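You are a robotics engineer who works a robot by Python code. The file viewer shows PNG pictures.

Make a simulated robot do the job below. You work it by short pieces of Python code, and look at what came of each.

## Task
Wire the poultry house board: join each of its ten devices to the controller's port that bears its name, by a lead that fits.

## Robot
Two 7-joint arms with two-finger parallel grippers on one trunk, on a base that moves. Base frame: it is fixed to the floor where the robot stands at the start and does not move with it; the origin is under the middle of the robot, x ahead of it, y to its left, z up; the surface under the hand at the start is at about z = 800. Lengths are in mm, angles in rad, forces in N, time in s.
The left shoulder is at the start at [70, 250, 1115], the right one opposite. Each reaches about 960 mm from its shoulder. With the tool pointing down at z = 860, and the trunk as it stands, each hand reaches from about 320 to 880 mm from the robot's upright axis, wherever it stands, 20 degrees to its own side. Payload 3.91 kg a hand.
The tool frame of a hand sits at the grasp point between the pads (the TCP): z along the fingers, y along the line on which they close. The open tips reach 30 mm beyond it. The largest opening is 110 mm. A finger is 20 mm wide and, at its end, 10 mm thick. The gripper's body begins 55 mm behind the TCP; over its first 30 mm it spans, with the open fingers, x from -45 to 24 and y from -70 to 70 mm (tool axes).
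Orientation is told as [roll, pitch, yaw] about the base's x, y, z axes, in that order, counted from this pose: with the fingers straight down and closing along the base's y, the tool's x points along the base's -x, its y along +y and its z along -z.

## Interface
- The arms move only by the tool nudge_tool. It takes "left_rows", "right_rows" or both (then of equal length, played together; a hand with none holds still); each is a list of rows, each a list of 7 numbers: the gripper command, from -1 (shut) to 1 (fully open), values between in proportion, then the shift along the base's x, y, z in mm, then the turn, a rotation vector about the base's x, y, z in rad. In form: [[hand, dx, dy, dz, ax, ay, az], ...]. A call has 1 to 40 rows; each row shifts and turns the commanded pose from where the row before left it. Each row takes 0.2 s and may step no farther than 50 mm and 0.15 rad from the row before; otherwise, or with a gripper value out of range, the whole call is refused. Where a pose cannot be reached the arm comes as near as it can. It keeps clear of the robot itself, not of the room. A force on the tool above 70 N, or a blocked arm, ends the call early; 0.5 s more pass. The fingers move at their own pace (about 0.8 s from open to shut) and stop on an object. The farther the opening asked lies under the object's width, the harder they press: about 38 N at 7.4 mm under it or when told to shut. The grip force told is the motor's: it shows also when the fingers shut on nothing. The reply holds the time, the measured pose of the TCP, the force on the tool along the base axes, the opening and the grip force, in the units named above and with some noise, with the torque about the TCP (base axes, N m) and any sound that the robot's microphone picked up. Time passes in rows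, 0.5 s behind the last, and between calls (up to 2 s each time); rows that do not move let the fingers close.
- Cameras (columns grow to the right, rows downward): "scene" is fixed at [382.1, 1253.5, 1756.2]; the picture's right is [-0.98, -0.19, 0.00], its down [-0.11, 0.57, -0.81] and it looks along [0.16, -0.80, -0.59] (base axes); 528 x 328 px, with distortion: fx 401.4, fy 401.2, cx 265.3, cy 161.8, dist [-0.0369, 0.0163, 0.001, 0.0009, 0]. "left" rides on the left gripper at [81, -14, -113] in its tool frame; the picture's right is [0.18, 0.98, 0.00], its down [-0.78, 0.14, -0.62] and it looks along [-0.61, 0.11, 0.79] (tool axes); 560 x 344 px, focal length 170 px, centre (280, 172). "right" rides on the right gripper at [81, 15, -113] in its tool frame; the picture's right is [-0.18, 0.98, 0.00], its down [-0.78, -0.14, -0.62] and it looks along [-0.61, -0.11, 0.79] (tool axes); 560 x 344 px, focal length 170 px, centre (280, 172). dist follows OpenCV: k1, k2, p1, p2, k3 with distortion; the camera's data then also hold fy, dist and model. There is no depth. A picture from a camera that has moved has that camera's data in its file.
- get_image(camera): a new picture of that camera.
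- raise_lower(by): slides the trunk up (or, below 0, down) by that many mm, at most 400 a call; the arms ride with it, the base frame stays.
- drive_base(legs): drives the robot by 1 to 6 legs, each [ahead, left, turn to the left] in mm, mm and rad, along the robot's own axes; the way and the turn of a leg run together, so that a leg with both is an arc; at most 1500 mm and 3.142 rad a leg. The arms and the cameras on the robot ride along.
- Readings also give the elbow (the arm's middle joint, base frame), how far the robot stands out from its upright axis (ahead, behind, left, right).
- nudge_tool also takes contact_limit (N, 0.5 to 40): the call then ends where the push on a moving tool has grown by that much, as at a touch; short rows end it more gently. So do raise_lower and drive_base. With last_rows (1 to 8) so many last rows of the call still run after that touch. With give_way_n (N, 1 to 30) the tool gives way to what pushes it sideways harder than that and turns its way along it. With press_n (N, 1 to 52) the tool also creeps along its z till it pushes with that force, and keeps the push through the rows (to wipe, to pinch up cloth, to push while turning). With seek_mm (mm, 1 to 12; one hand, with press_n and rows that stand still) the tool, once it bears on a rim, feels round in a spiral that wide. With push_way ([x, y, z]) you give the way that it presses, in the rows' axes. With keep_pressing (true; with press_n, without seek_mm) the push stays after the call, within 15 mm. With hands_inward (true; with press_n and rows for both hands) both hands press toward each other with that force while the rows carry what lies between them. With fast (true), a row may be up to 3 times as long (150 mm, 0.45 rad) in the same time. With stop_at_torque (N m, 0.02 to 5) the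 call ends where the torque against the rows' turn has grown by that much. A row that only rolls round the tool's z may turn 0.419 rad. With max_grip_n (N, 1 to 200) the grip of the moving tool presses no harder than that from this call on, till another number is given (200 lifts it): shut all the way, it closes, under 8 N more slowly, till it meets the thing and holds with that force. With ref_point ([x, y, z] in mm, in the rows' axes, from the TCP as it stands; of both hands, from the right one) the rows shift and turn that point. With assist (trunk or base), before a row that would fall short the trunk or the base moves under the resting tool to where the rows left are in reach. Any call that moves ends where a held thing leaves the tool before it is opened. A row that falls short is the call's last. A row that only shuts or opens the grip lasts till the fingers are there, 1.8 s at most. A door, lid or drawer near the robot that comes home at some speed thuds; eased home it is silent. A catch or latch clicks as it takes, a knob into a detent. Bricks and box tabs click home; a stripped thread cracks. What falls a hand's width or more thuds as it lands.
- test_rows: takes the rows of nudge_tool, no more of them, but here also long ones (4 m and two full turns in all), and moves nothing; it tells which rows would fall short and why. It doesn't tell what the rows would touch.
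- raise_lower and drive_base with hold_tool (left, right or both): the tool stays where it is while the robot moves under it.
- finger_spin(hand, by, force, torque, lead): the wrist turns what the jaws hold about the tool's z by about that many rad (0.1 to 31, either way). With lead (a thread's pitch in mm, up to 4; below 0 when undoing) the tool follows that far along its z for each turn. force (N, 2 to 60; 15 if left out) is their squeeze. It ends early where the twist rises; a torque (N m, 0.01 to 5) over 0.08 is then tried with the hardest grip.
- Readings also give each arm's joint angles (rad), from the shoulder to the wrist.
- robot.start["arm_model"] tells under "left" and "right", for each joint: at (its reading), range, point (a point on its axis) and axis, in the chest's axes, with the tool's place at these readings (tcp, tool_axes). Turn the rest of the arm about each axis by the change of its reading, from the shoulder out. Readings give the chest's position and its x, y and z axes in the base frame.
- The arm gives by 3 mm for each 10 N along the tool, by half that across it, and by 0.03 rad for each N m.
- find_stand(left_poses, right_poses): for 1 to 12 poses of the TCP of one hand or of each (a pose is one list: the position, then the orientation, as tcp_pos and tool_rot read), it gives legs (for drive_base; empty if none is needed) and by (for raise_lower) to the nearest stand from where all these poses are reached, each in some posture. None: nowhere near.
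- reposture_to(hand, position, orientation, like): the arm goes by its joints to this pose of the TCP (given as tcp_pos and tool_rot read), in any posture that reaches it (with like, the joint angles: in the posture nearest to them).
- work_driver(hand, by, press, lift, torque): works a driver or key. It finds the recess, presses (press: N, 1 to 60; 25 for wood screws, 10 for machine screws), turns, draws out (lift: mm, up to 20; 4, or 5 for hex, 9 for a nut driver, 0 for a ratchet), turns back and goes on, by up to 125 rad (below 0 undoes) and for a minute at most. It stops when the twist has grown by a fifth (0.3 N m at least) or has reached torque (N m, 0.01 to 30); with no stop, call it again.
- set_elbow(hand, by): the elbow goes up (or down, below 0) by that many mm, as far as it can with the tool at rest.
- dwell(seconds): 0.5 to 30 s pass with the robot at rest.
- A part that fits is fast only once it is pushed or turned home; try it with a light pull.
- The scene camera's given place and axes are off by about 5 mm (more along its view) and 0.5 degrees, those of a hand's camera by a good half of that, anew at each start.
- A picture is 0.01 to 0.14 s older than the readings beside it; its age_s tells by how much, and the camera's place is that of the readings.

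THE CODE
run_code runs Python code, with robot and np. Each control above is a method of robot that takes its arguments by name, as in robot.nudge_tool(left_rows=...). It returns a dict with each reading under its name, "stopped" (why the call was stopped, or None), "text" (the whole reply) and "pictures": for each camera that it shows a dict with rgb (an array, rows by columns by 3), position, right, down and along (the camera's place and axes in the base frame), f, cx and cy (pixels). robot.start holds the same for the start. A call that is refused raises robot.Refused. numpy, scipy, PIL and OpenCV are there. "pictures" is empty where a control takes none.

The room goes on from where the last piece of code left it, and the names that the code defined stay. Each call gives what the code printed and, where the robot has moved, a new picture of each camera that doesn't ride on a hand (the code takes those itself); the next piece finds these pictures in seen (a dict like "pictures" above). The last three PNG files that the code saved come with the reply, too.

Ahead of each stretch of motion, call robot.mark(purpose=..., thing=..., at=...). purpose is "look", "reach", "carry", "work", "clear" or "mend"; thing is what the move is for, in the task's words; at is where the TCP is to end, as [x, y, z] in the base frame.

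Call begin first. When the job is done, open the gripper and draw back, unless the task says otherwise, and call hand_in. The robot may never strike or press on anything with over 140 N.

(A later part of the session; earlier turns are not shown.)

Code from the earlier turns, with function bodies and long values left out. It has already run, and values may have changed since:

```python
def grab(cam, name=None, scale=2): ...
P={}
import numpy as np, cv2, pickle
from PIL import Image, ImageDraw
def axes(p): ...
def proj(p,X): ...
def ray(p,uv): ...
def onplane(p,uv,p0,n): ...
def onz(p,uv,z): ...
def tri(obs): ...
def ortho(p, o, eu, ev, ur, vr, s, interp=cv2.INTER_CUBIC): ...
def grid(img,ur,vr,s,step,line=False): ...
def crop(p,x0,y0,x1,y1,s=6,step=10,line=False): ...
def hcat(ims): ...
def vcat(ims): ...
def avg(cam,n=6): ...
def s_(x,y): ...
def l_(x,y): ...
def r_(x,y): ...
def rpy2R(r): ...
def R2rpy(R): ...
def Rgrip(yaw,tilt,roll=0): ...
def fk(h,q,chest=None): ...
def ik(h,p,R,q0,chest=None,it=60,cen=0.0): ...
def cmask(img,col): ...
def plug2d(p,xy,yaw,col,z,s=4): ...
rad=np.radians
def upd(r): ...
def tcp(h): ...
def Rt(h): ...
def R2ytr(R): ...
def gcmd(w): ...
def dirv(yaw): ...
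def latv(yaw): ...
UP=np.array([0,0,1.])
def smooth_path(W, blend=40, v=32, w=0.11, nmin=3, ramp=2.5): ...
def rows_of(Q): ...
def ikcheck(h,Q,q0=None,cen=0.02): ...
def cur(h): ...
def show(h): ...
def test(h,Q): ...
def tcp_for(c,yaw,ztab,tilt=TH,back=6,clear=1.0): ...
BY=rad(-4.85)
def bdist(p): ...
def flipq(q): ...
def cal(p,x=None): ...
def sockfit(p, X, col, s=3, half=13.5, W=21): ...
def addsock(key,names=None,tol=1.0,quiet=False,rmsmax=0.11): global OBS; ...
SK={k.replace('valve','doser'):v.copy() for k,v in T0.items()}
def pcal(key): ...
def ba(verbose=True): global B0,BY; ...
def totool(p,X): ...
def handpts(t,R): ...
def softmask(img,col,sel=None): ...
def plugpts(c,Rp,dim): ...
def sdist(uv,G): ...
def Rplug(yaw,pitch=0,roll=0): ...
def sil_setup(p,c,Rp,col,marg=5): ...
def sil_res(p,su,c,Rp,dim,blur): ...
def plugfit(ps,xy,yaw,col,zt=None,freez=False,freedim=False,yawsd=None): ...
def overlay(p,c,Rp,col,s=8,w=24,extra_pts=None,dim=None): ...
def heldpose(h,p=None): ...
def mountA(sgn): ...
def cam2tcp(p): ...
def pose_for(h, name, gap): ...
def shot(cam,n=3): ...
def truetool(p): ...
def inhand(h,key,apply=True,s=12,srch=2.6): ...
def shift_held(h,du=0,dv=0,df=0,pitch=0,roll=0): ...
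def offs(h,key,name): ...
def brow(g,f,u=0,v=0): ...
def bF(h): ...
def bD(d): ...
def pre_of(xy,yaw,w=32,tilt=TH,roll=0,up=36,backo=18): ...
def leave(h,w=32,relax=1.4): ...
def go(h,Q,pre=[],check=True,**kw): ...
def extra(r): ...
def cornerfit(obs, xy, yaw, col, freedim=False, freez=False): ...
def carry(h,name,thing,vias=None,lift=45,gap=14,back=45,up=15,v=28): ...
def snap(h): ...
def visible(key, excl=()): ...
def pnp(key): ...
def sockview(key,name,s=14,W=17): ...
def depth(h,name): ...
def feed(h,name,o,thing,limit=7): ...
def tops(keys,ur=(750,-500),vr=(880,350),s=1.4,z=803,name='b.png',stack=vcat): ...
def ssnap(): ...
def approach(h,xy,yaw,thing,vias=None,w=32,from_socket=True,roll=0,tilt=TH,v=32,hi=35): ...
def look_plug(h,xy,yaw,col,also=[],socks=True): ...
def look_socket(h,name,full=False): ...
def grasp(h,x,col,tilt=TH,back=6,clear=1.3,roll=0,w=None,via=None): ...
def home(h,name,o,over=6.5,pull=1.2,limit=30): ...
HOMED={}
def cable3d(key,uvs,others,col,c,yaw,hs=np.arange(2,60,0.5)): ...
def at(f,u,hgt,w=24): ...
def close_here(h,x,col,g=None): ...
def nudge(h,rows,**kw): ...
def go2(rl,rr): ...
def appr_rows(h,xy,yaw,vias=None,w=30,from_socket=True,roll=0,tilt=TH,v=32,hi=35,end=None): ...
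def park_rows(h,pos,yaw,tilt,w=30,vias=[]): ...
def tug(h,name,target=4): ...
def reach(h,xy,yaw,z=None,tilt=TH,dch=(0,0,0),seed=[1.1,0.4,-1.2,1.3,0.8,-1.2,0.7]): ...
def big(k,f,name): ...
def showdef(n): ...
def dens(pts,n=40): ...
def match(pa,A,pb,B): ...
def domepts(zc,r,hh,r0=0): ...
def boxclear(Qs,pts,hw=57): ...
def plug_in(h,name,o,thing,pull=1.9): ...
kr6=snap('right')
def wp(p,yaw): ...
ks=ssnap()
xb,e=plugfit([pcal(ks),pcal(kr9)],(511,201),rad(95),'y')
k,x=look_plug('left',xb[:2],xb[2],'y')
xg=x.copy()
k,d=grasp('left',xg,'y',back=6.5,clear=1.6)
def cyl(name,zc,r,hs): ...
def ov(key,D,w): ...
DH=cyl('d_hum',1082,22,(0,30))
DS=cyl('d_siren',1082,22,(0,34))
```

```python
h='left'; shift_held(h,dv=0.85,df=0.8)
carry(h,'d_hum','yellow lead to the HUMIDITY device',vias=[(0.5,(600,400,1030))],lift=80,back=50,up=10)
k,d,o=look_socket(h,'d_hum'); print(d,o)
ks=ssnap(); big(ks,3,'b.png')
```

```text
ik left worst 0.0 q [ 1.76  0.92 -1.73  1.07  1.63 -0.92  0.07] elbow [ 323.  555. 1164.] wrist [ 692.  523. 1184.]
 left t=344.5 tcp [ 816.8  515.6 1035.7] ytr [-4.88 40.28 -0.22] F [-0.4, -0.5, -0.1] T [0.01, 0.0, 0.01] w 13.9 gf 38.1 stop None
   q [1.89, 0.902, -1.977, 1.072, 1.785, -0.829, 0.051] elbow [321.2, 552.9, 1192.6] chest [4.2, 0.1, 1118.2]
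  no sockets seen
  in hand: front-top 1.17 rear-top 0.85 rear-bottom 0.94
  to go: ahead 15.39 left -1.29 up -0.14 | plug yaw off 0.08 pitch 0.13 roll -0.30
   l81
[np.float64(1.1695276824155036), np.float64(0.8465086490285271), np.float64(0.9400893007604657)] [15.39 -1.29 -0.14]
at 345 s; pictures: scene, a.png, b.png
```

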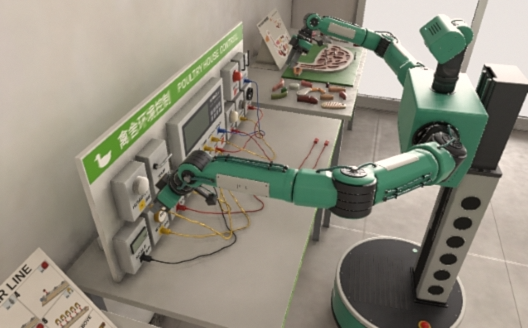

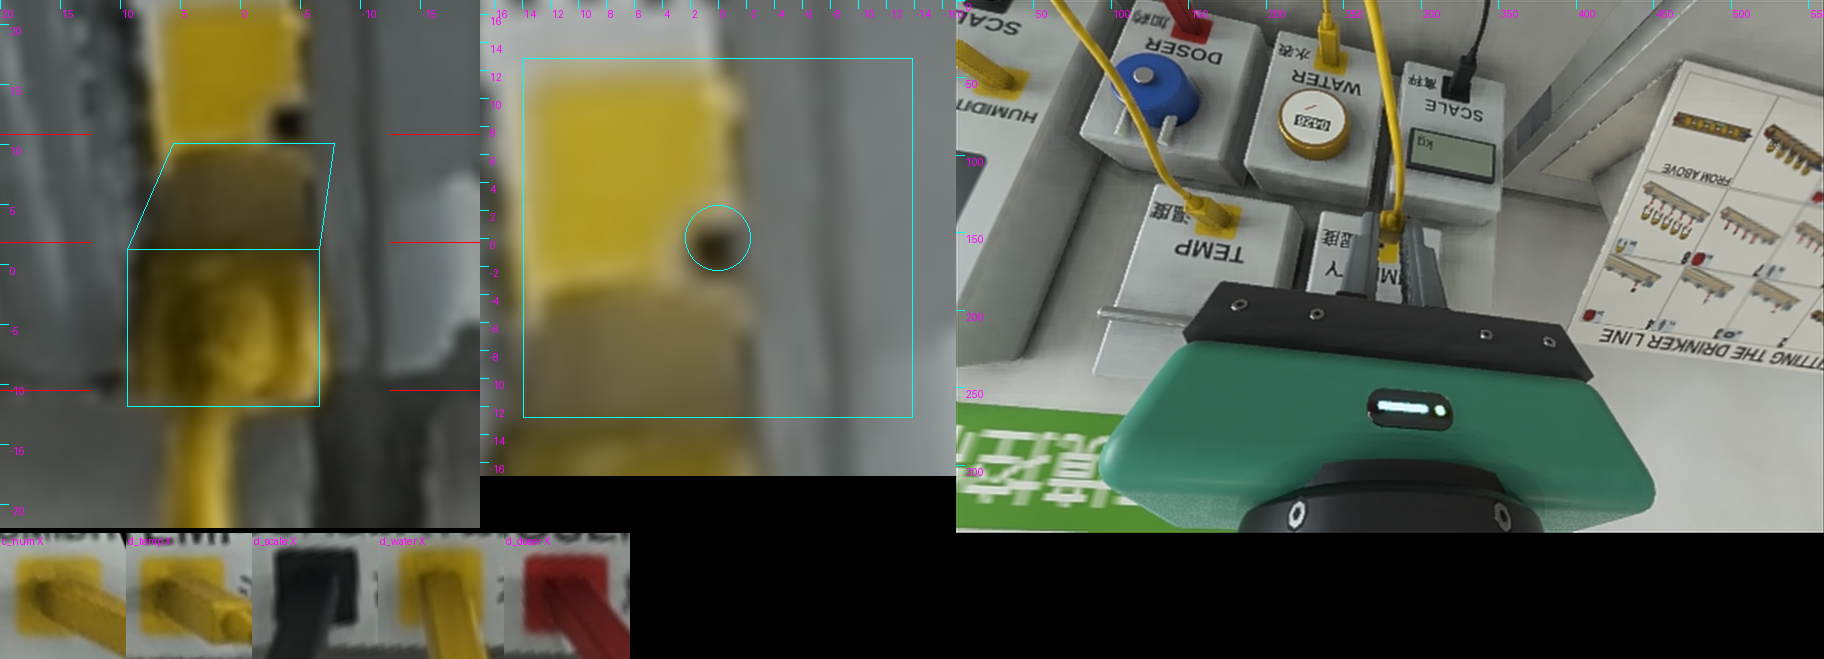

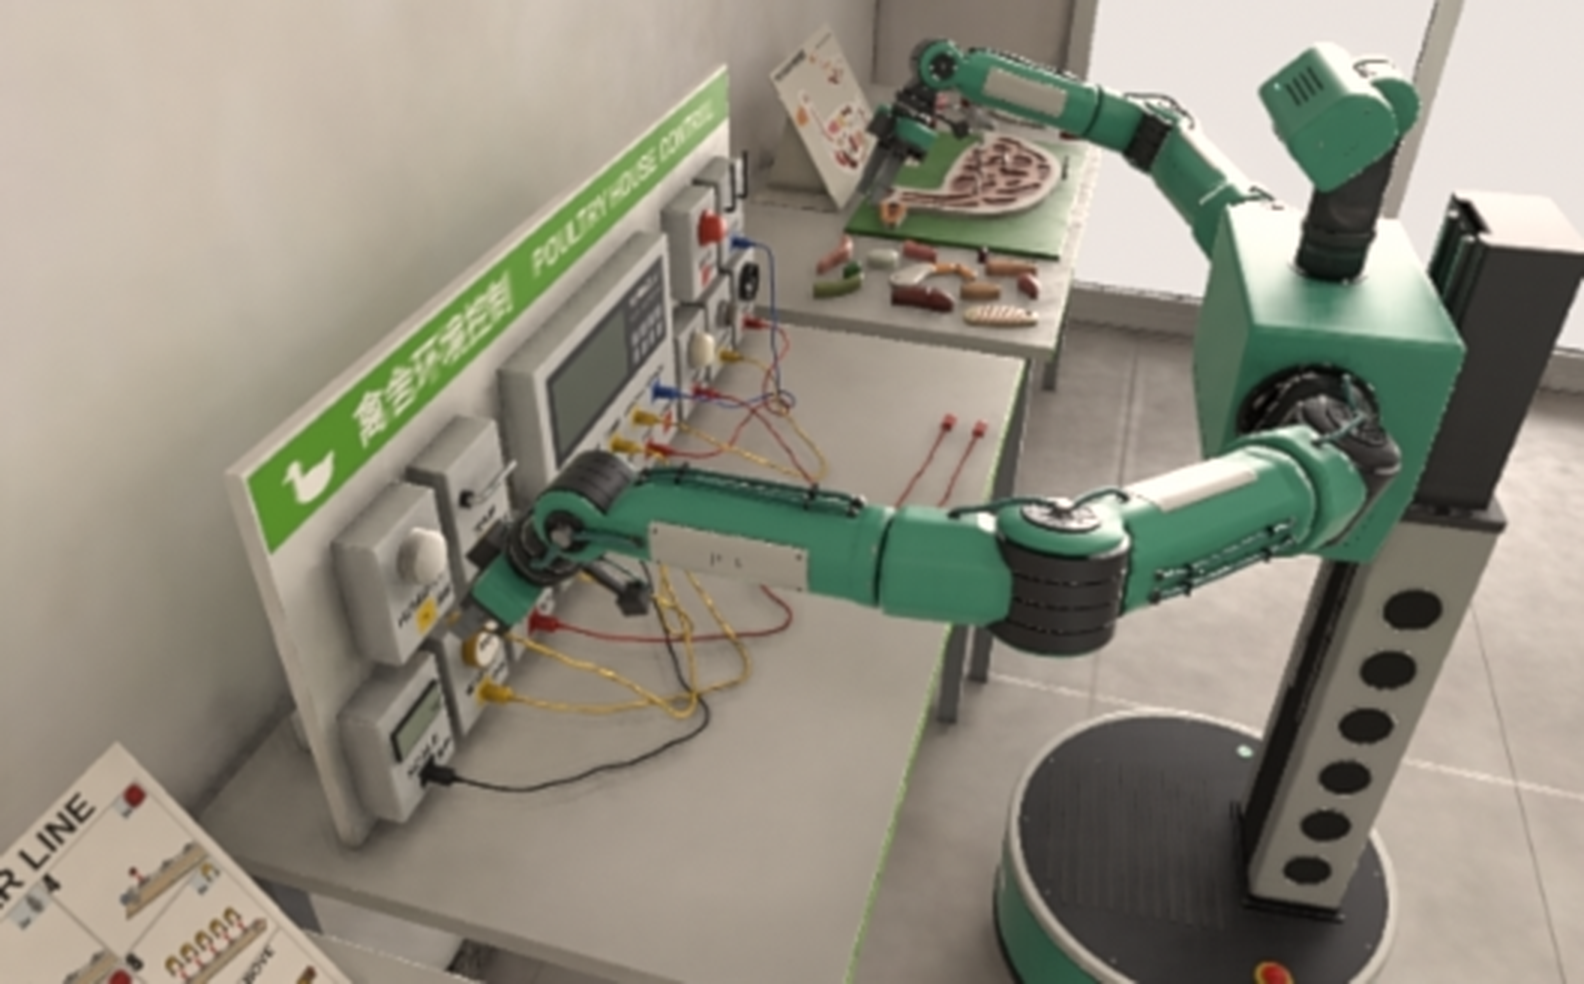

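```python
shift_held('left',dv=0.45)
k,o=plug_in('left','d_hum',o+np.array([0,0.3,-1.15]),'yellow lead into the HUMIDITY device',pull=1.6); print(HOMED.get('d_hum'))
if HOMED.get('d_hum',(0,0))[0] and HOMED['d_hum'][1]<1.5: tug('left','d_hum')
ks=ssnap(); kl3=snap('left'); big(kl3,2,'a.png')
xa=np.array([451,-261.4]); 
for yw in (-100,):
    pre,g=pre_of(xa,rad(yw),30); r0,c,b=leave('left',30)
    a=pre+np.r_[10,15,40,rad(8),0,0,0]; m=b+(a-b)*0.3; m[:3]=[650,330,1100]; m2=b+(a-b)*0.7; m2[:3]=[520,-40,1030]
    Q=smooth_path([c,b,m,m2,a,pre,np.r_[g,pre[3:]]],blend=60)
    ikcheck('left',Q); print(yw,len(Q),robot.test_rows(left_rows=rows_of(Q))['text'][:400])
print(robot.find_stand(left_poses=[list(map(float,np.r_[pose_for('left','d_siren',-12)[:3],P[kl3]['rR'] is None and 0 or 0,0,0]))]) if False else '')
```

```text
>> stopped in row 11 (left hand): the force on the tool changed by as much as was asked; the commanded pose now lies on the row's line, as far along as the tool got
  moved [21.45 -0.85 -1.2 ] F [-0.52  0.26  1.8 ] w 13.9
   l82 0 sockets  to go: ahead -6.66 left -0.10 up -0.33 | plug yaw off 0.16 pitch 0.28 roll -0.10
   >> heard: snap
  moved [ 5.17 -0.56  0.6 ] F [-1.98 -0.27  3.4 ] w 13.9
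   l83 0 sockets  to go: ahead -12.07 left -0.28 up -1.21 | plug yaw off 0.02 pitch -0.01 roll -0.17
(True, np.float64(-1.9839450306660913))
  tug [ 5.35 -0.34  2.5 ]
   l84 0 sockets  to go: ahead -12.33 left 0.49 up -0.29 | plug yaw off -0.12 pitch 0.41 roll -0.29
 ik left worst 0.0 q [ 1.33  0.04 -1.68  1.6   1.47 -0.77 -0.22] elbow [ 459.  244. 1024.] wrist [ 471. -124.  979.]
-100 35 every row is in reach
at 351 s; pictures: scene, a.png
```

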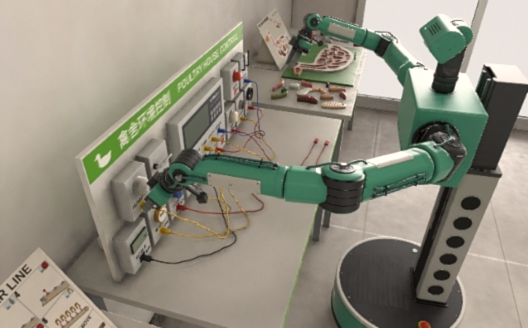

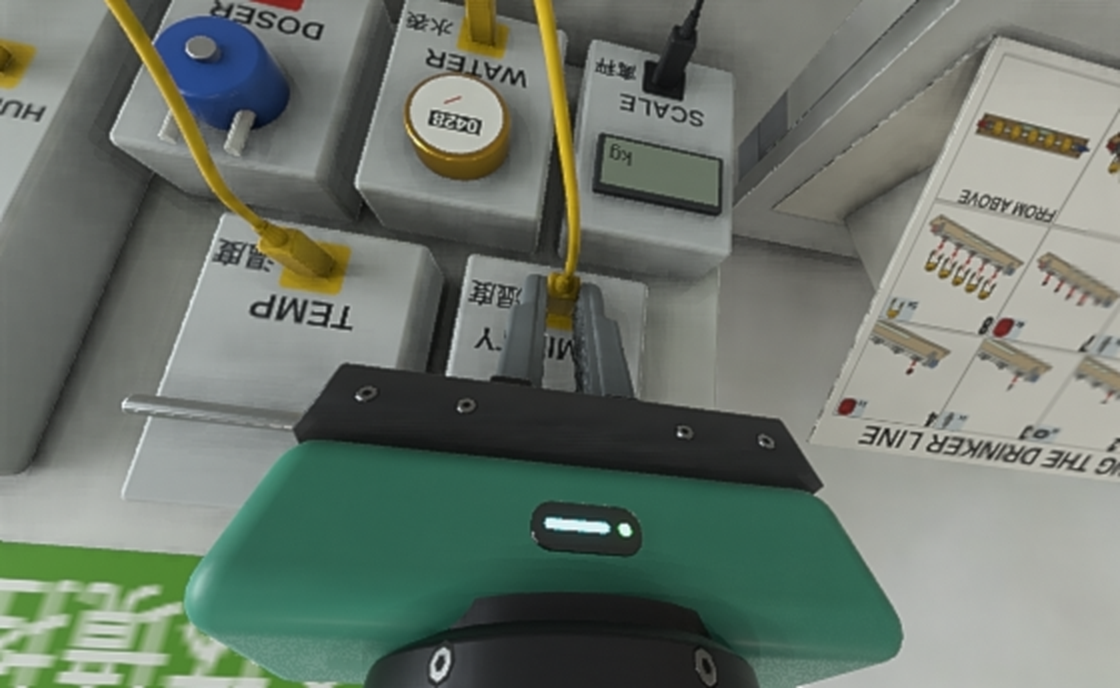

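```python
pre,g=pre_of(xa,rad(-100),30); r0,c,b=leave('left',30,relax=1.6)
a=pre+np.r_[8,15,35,rad(6),0,0,0]; m=b+(a-b)*0.3; m[:3]=[660,350,1100]; m2=b+(a-b)*0.7; m2[:3]=[520,-40,1030]
Q=smooth_path([c,b,m,m2,a,pre],blend=60,v=36)
robot.mark(purpose='reach',thing='first plug of the red SIREN lead',at=g.tolist())
go('left',Q,r0)
k,x=look_plug('left',xa,rad(-100),'r')
ks=ssnap(); big(ks,3,'b.png')
```

```text
ik left worst 0.0 q [ 1.4   0.08 -1.67  1.67  1.53 -0.79 -0.21] elbow [ 465.  262. 1052.] wrist [ 474. -106. 1015.]
 left t=357.6 tcp [ 457.1 -226.   865.2] ytr [-100.19   39.59    0.09] F [-0.3, 0.6, -0.5] T [-0.01, -0.01, 0.0] w 29.8 gf 0.0 stop None
   q [1.573, 0.051, -1.855, 1.665, 1.682, -0.604, -0.216] elbow [470.0, 250.8, 1116.1] chest [3.9, -1.6, 1122.1]
  no sockets seen
   l86 plug [ 450.47 -258.88] yaw -100.0 rms 0.13
at 358 s; pictures: scene, a.png, b.png
```

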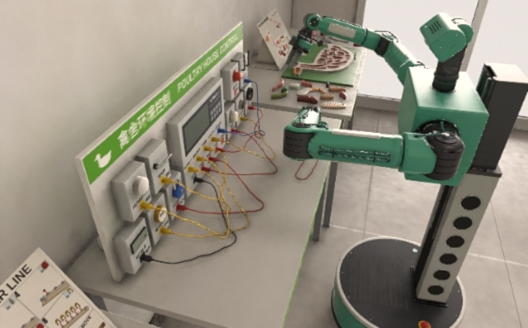

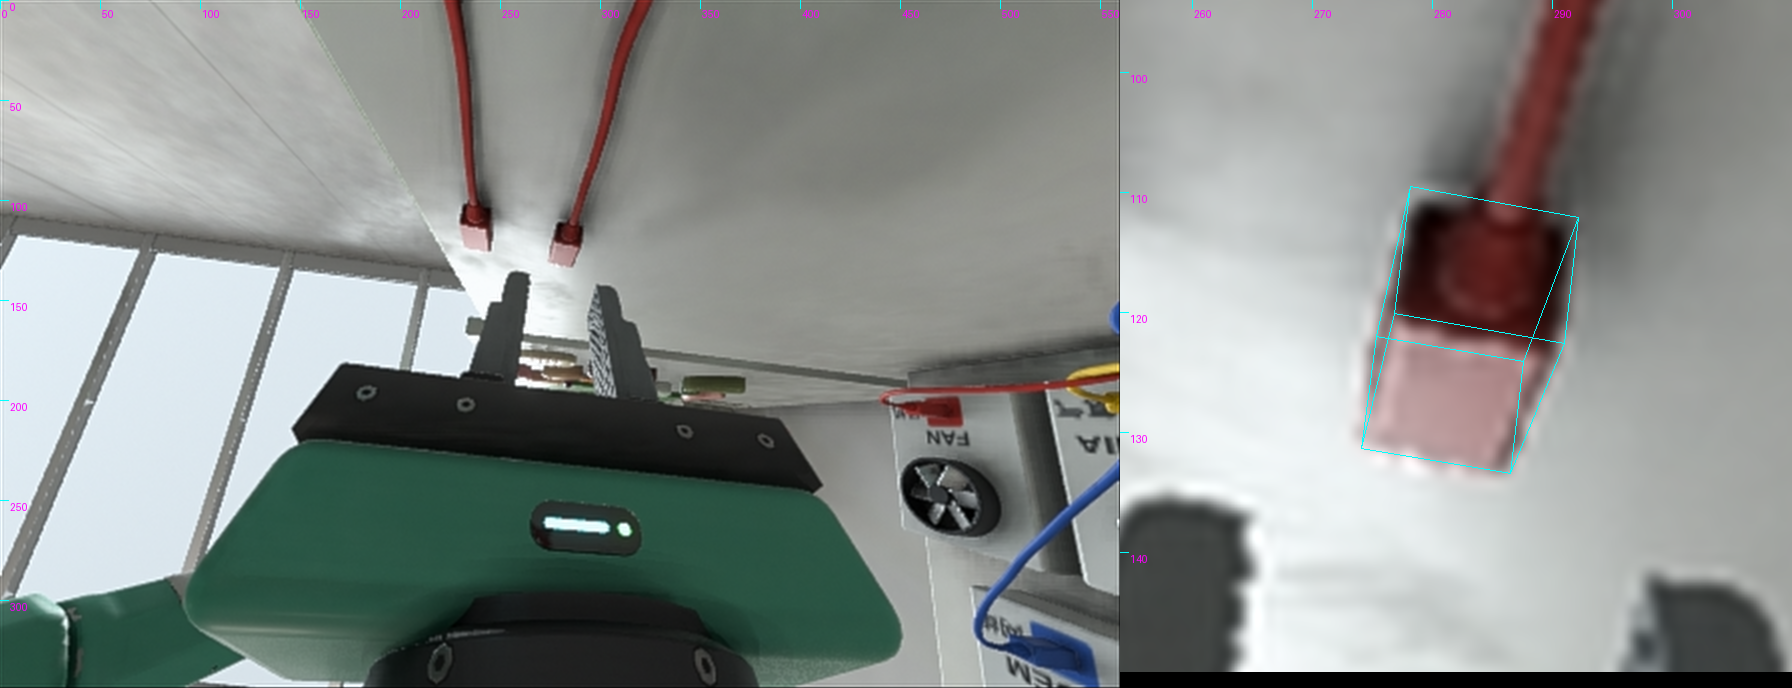

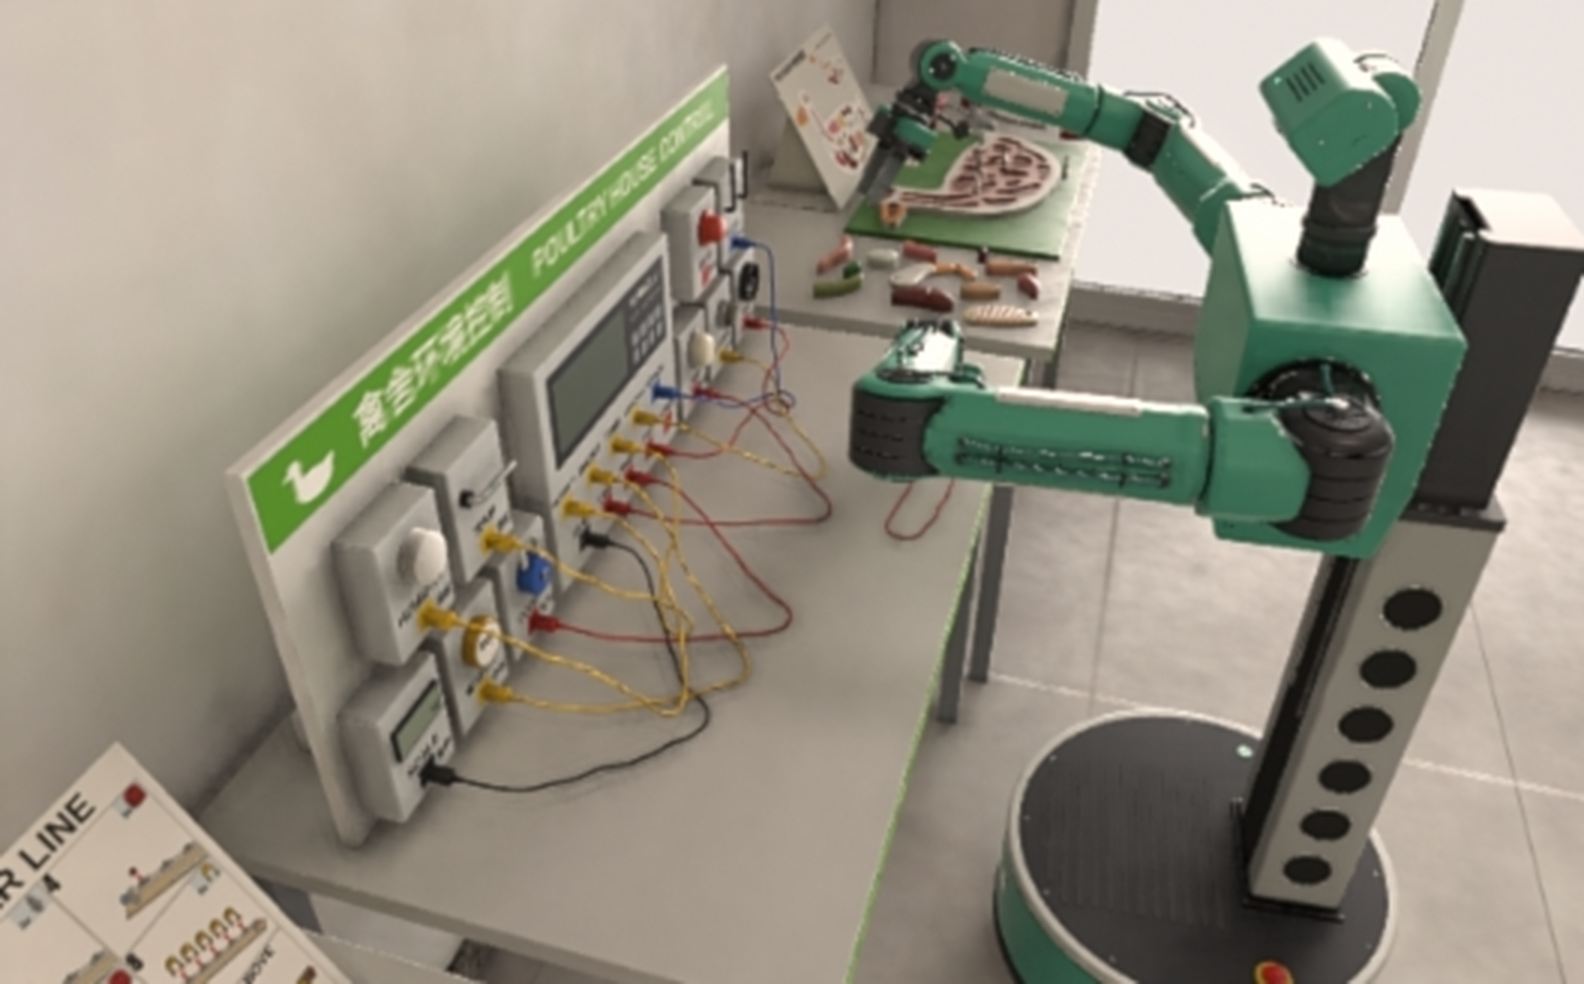

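```python
xg=x.copy(); xg[:2]=[450.3,-260.3]; xg[2]=rad(-100)
k,d=grasp('left',xg,'r',back=6.5,clear=1.6); print(d)
kr9=snap('right'); ks=ssnap(); pr=pcal(kr9); ps=pcal(ks)
hcat([crop(pr,310,90,400,185,8,10),crop(ps,210,105,280,160,11,10)]).save('b.png')
print('a-leg'); match(pr,[(346,124),(351,132),(358,141),(365,149),(371,156),(374,162),(368,167)],ps,[(224,131),(232,133),(240,134.5),(248,134.5),(256,132),(262,132)])
print('R3'); match(pr,[(356,124),(364,129),(372,134),(375,141),(373,149)],ps,[(222,150),(232,152),(242,149),(248,143),(252,137),(257,133)])
```

```text
left t=359.7 tcp [ 451.2 -243.2  829.5] ytr [-99.94  39.88  -0.09] F [-0.7, 0.3, 3.6] T [-0.01, 0.04, -0.03] w 13.8 gf 38.0 stop None
   q [1.51, 0.002, -1.883, 1.607, 1.63, -0.571, -0.206] elbow [467.2, 231.2, 1090.4] chest [3.5, -1.4, 1122.1]
  aimed [ 453.45 -242.45  829.81]
   l87 plug in tool [ 2.43  0.   30.32] lat 1.1
  in hand: front-top -1.36 rear-top 1.03 rear-bottom 0.98
[np.float64(-1.3556619560926144), np.float64(1.0307065124975743), np.float64(0.9826172864091235)]
a-leg
(346, 124) [[742.0, -185.0, 842.0]]
(351, 132) [[751.0, -159.0, 857.0]]
(358, 141) [[758.0, -126.0, 876.0]]
(365, 149) [[762.0, -95.0, 896.0]]
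(371, 156) [[765.0, -69.0, 913.0]]
(374, 162) [[773.0, -49.0, 928.0]]
(368, 167) [[799.0, -46.0, 933.0]]
R3
(356, 124) [[755.0, -111.0, 811.0]]
(364, 129) [[750.0, -87.0, 827.0]]
(372, 134) [[744.0, -62.0, 844.0]]
(375, 141) [[757.0, -31.0, 855.0]]
(373, 149) [[784.0, -8.0, 866.0]]
at 360 s; pictures: scene, a.png, b.png
```

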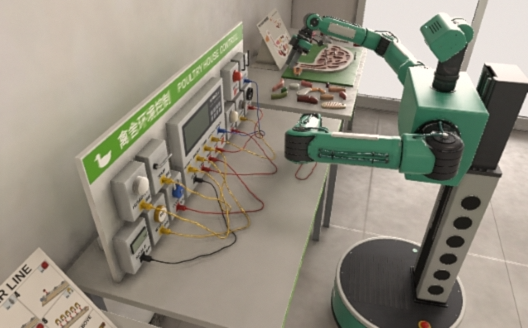

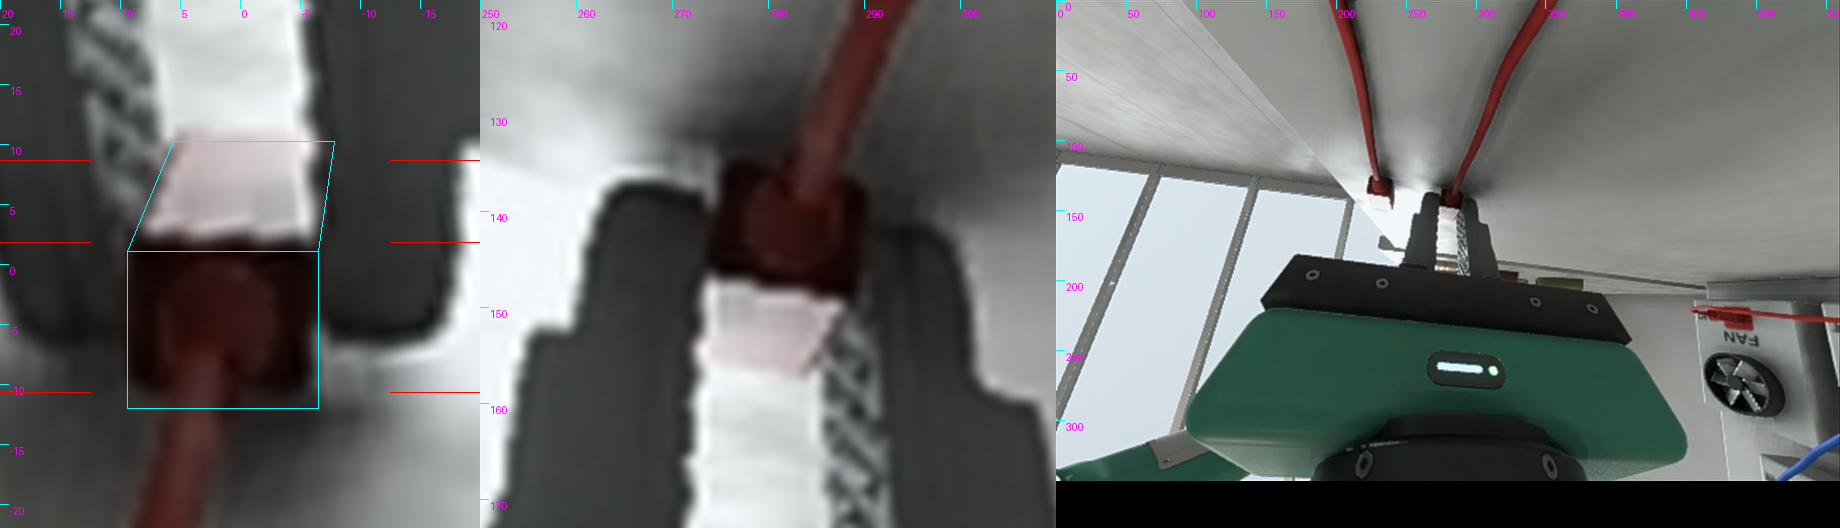

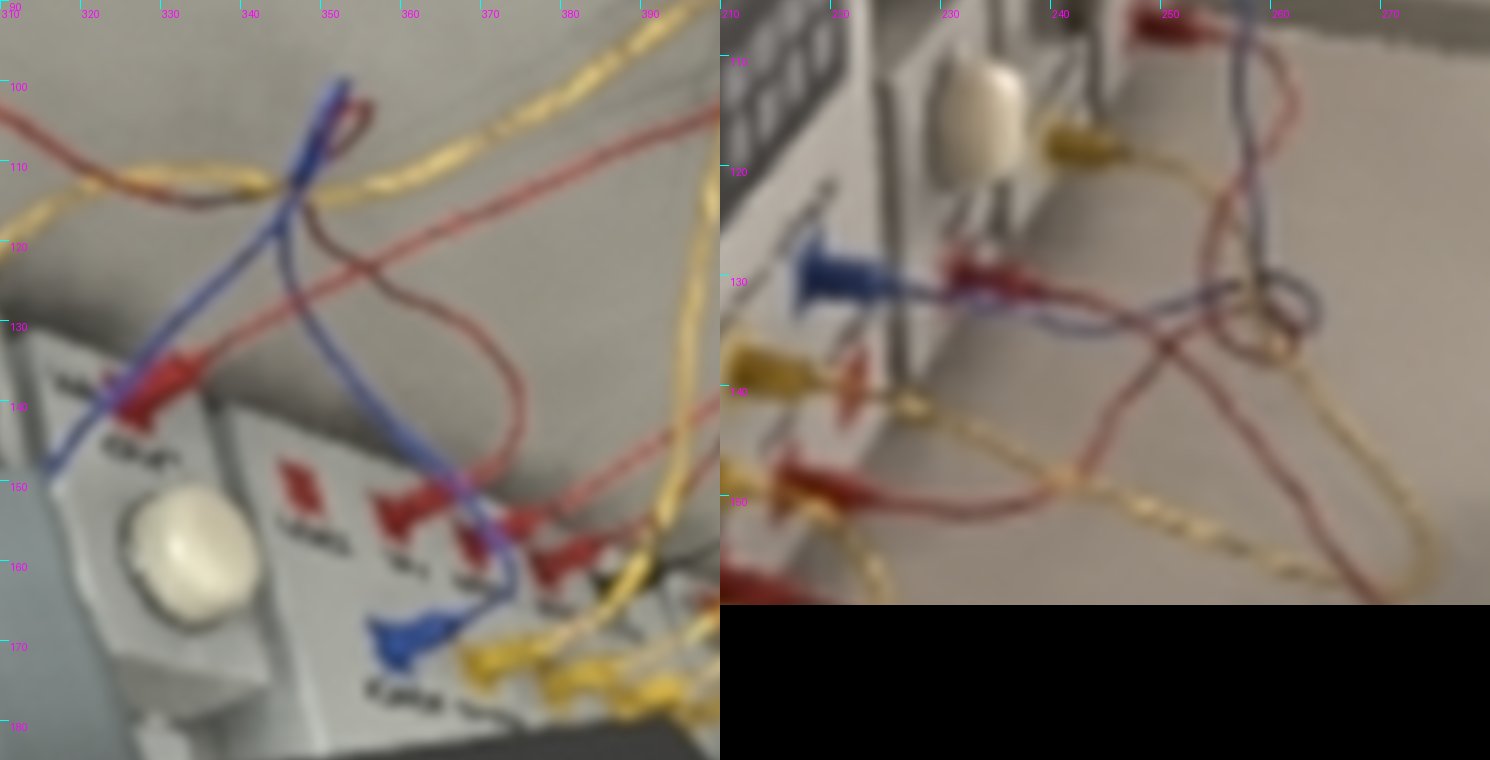

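```python
h='left'; name='c_siren'; shift_held(h,dv=0.75,df=0.3)
pi_=pose_for(h,name,18); c=cur(h); c[6]=-1
l=c.copy(); l[:3]+=[10,0,55]; l[3]+=rad(5)
a=pi_.copy(); a[:3]+=-dirv(BY)*62+UP*3; a[3]-=rad(3)
Q=smooth_path([c,l,wp([590,-150,935],-45),a,pi_],v=26,blend=35)
robot.mark(purpose='carry',thing='red lead to the controller\'s SIREN port',at=pose_for(h,name,-12)[:3].tolist())
go(h,Q)
k,d,o=look_socket(h,name); print(d,o)
ks=ssnap(); kr9=snap('right'); big(kr9,3,'b.png'); big(ks,3,'c.png')
```

```text
ik left worst 0.0 q [ 1.49  0.07 -1.68  1.2   0.88 -1.14  1.24] elbow [ 468.  256. 1089.] wrist [ 641.  -68. 1038.]
 left t=364.3 tcp [766.4 -78.6 886.7] ytr [-4.81 39.94  0.  ] F [-0.7, 0.9, -0.7] T [-0.01, -0.04, 0.0] w 13.8 gf 37.9 stop None
   q [1.627, 0.037, -1.915, 1.199, 1.035, -1.005, 1.354] elbow [471.0, 246.9, 1144.4] chest [5.4, -2.8, 1124.0]
  pose fix [-0.3  -0.05 -0.33] [ 0.01  0.05 -0.02] res px [0.01]
  in hand: front-top -0.11 rear-top -0.19 rear-bottom 0.22
  to go: ahead 16.59 left 1.39 up 0.91 | plug yaw off -0.00 pitch 0.00 roll 0.03
   l88
[np.float64(-0.10996975990122082), np.float64(-0.18679082180490017), np.float64(0.22108623487075407)] [16.59  1.39  0.91]
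at 364 s; pictures: scene, a.png, b.png, c.png
```

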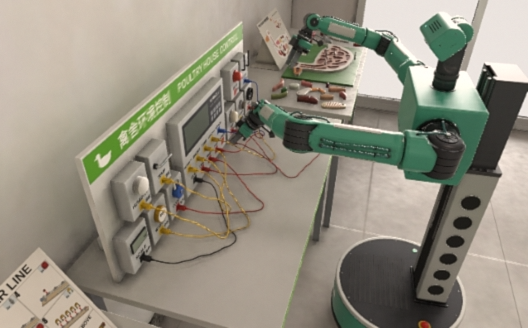

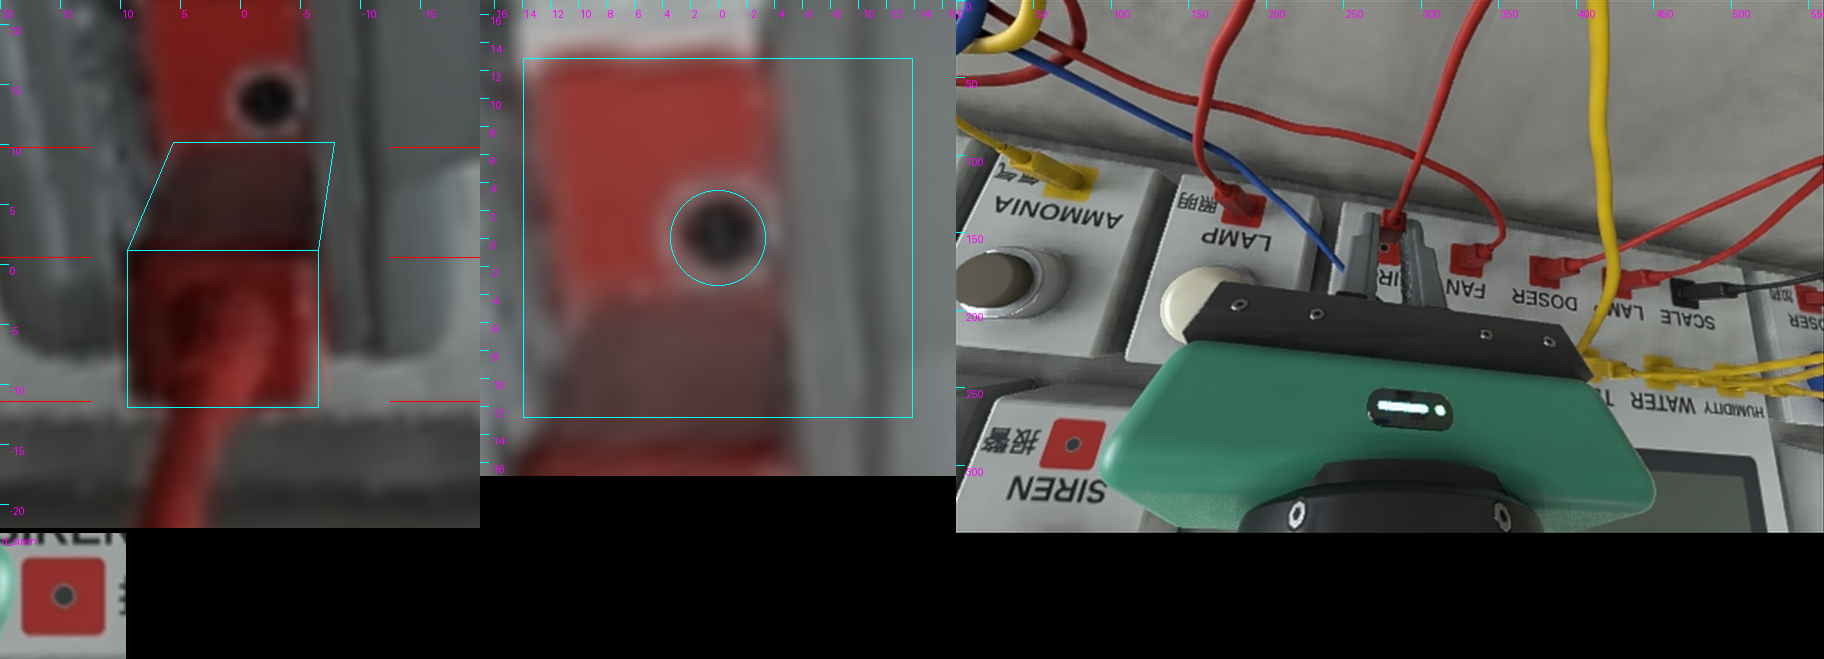

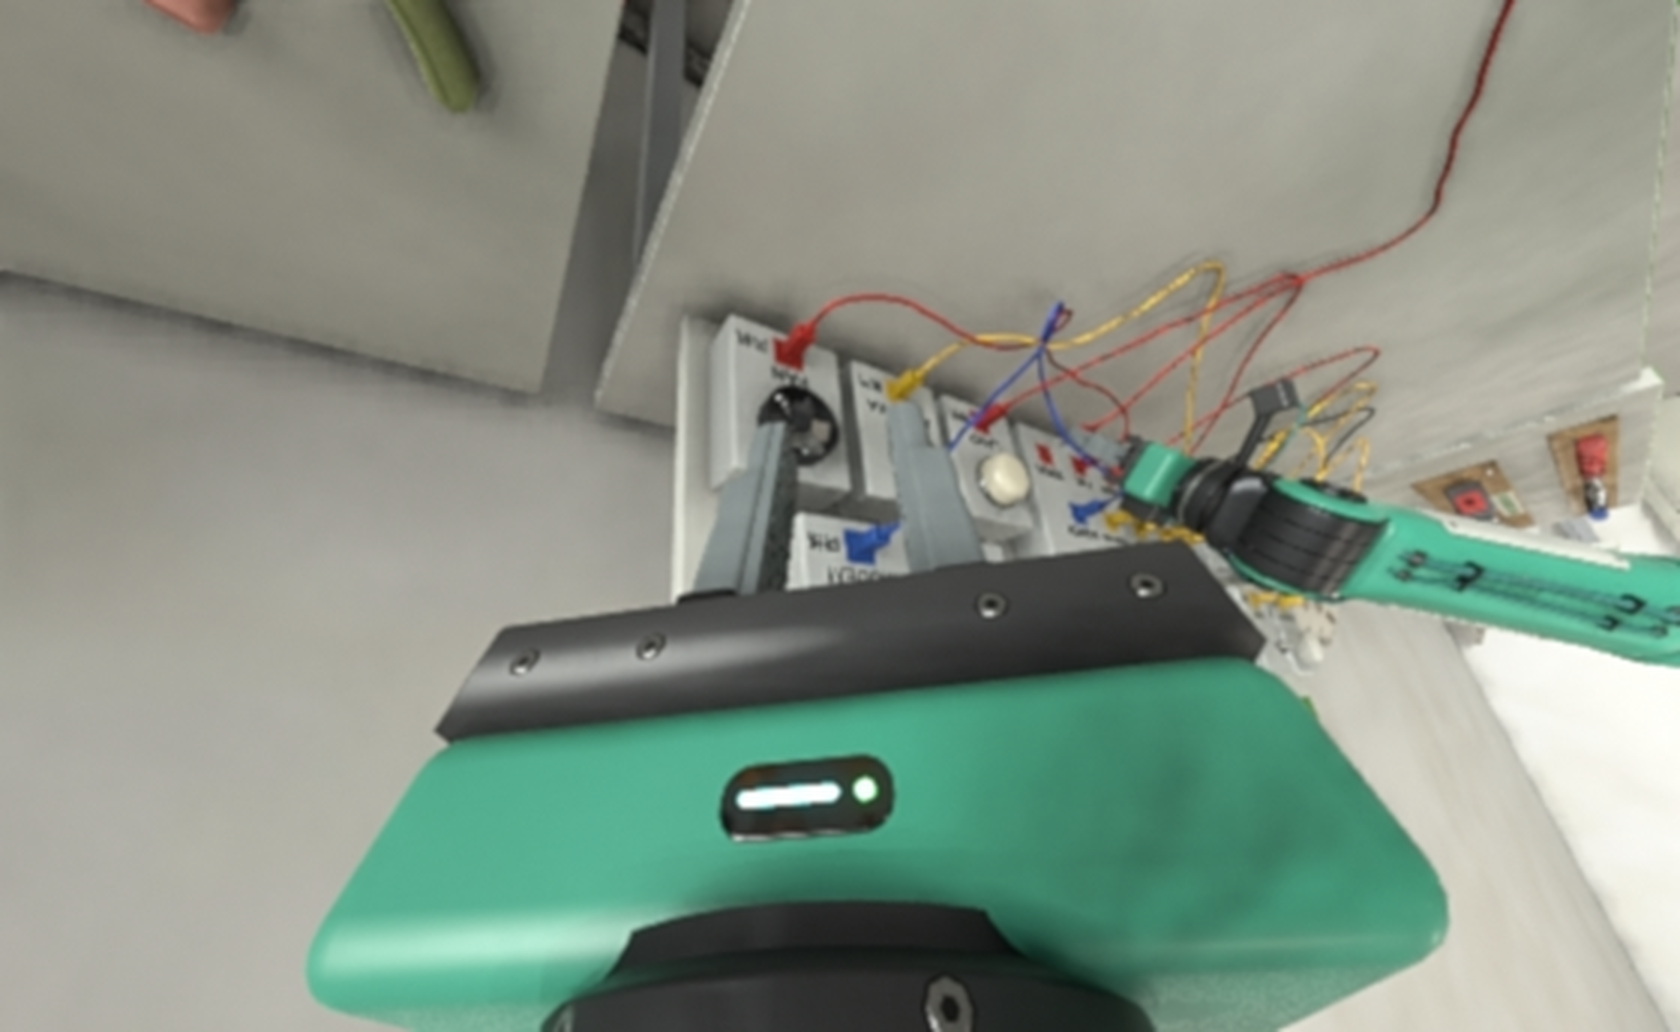

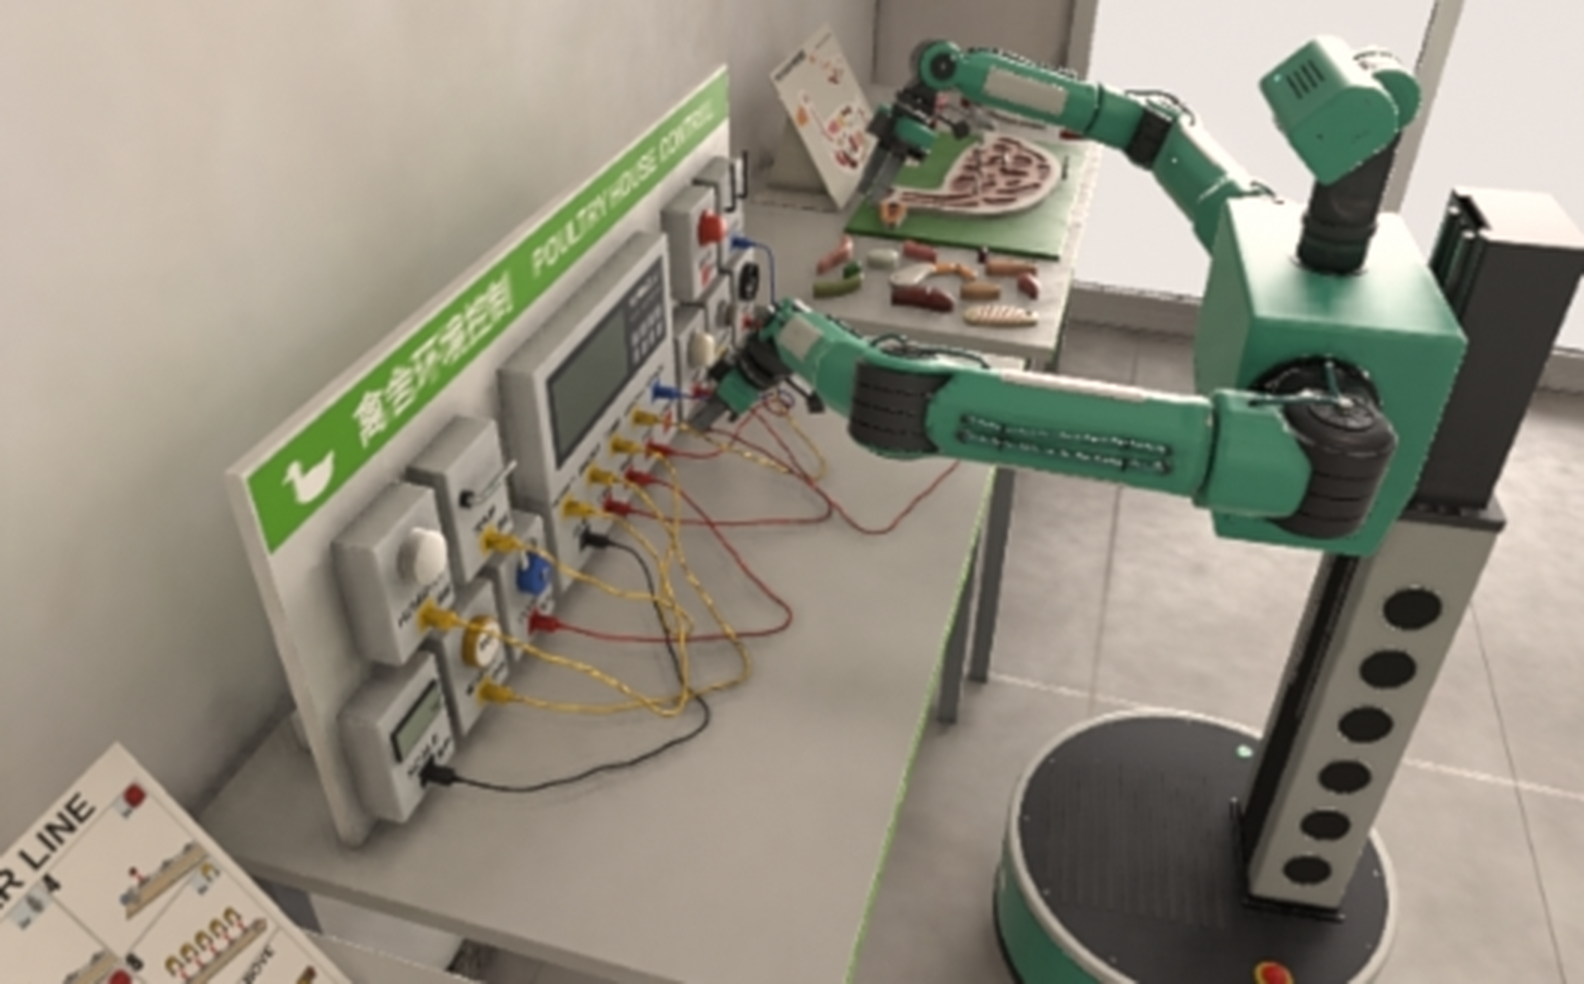

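```python
k,o=plug_in('left','c_siren',o+np.array([0,0.0,0.3]),'red lead into the controller\'s SIREN port',pull=1.4); print(HOMED.get('c_siren'))
if HOMED.get('c_siren',(0,0))[0] and HOMED['c_siren'][1]<1.5: tug('left','c_siren')
kl4=snap('left'); big(kl4,2,'a.png'); ks=ssnap(); kr9=snap('right')
tops([kr9,ks],ur=(200,-400),vr=(800,340),s=1.6,name='c.png')
```

```text
>> stopped in row 13 (left hand): the force on the tool changed by as much as was asked; the commanded pose now lies on the row's line, as far along as the tool got
  moved [24.27  1.4   2.  ] F [-0.72  0.24  0.  ] w 13.8
   l89 1 sockets  to go: ahead -7.25 left 0.13 up 0.04 | plug yaw off 0.07 pitch -0.47 roll 0.10
   >> heard: snap
  moved [ 5.67  0.59 -0.5 ] F [ 7.35 -2.58  0.8 ] w 13.8
   l90 0 sockets  to go: ahead -12.52 left 0.04 up 0.31 | plug yaw off 0.09 pitch 0.49 roll 0.21
(True, np.float64(7.3493244325731375))
at 370 s; pictures: scene, a.png, c.png
```

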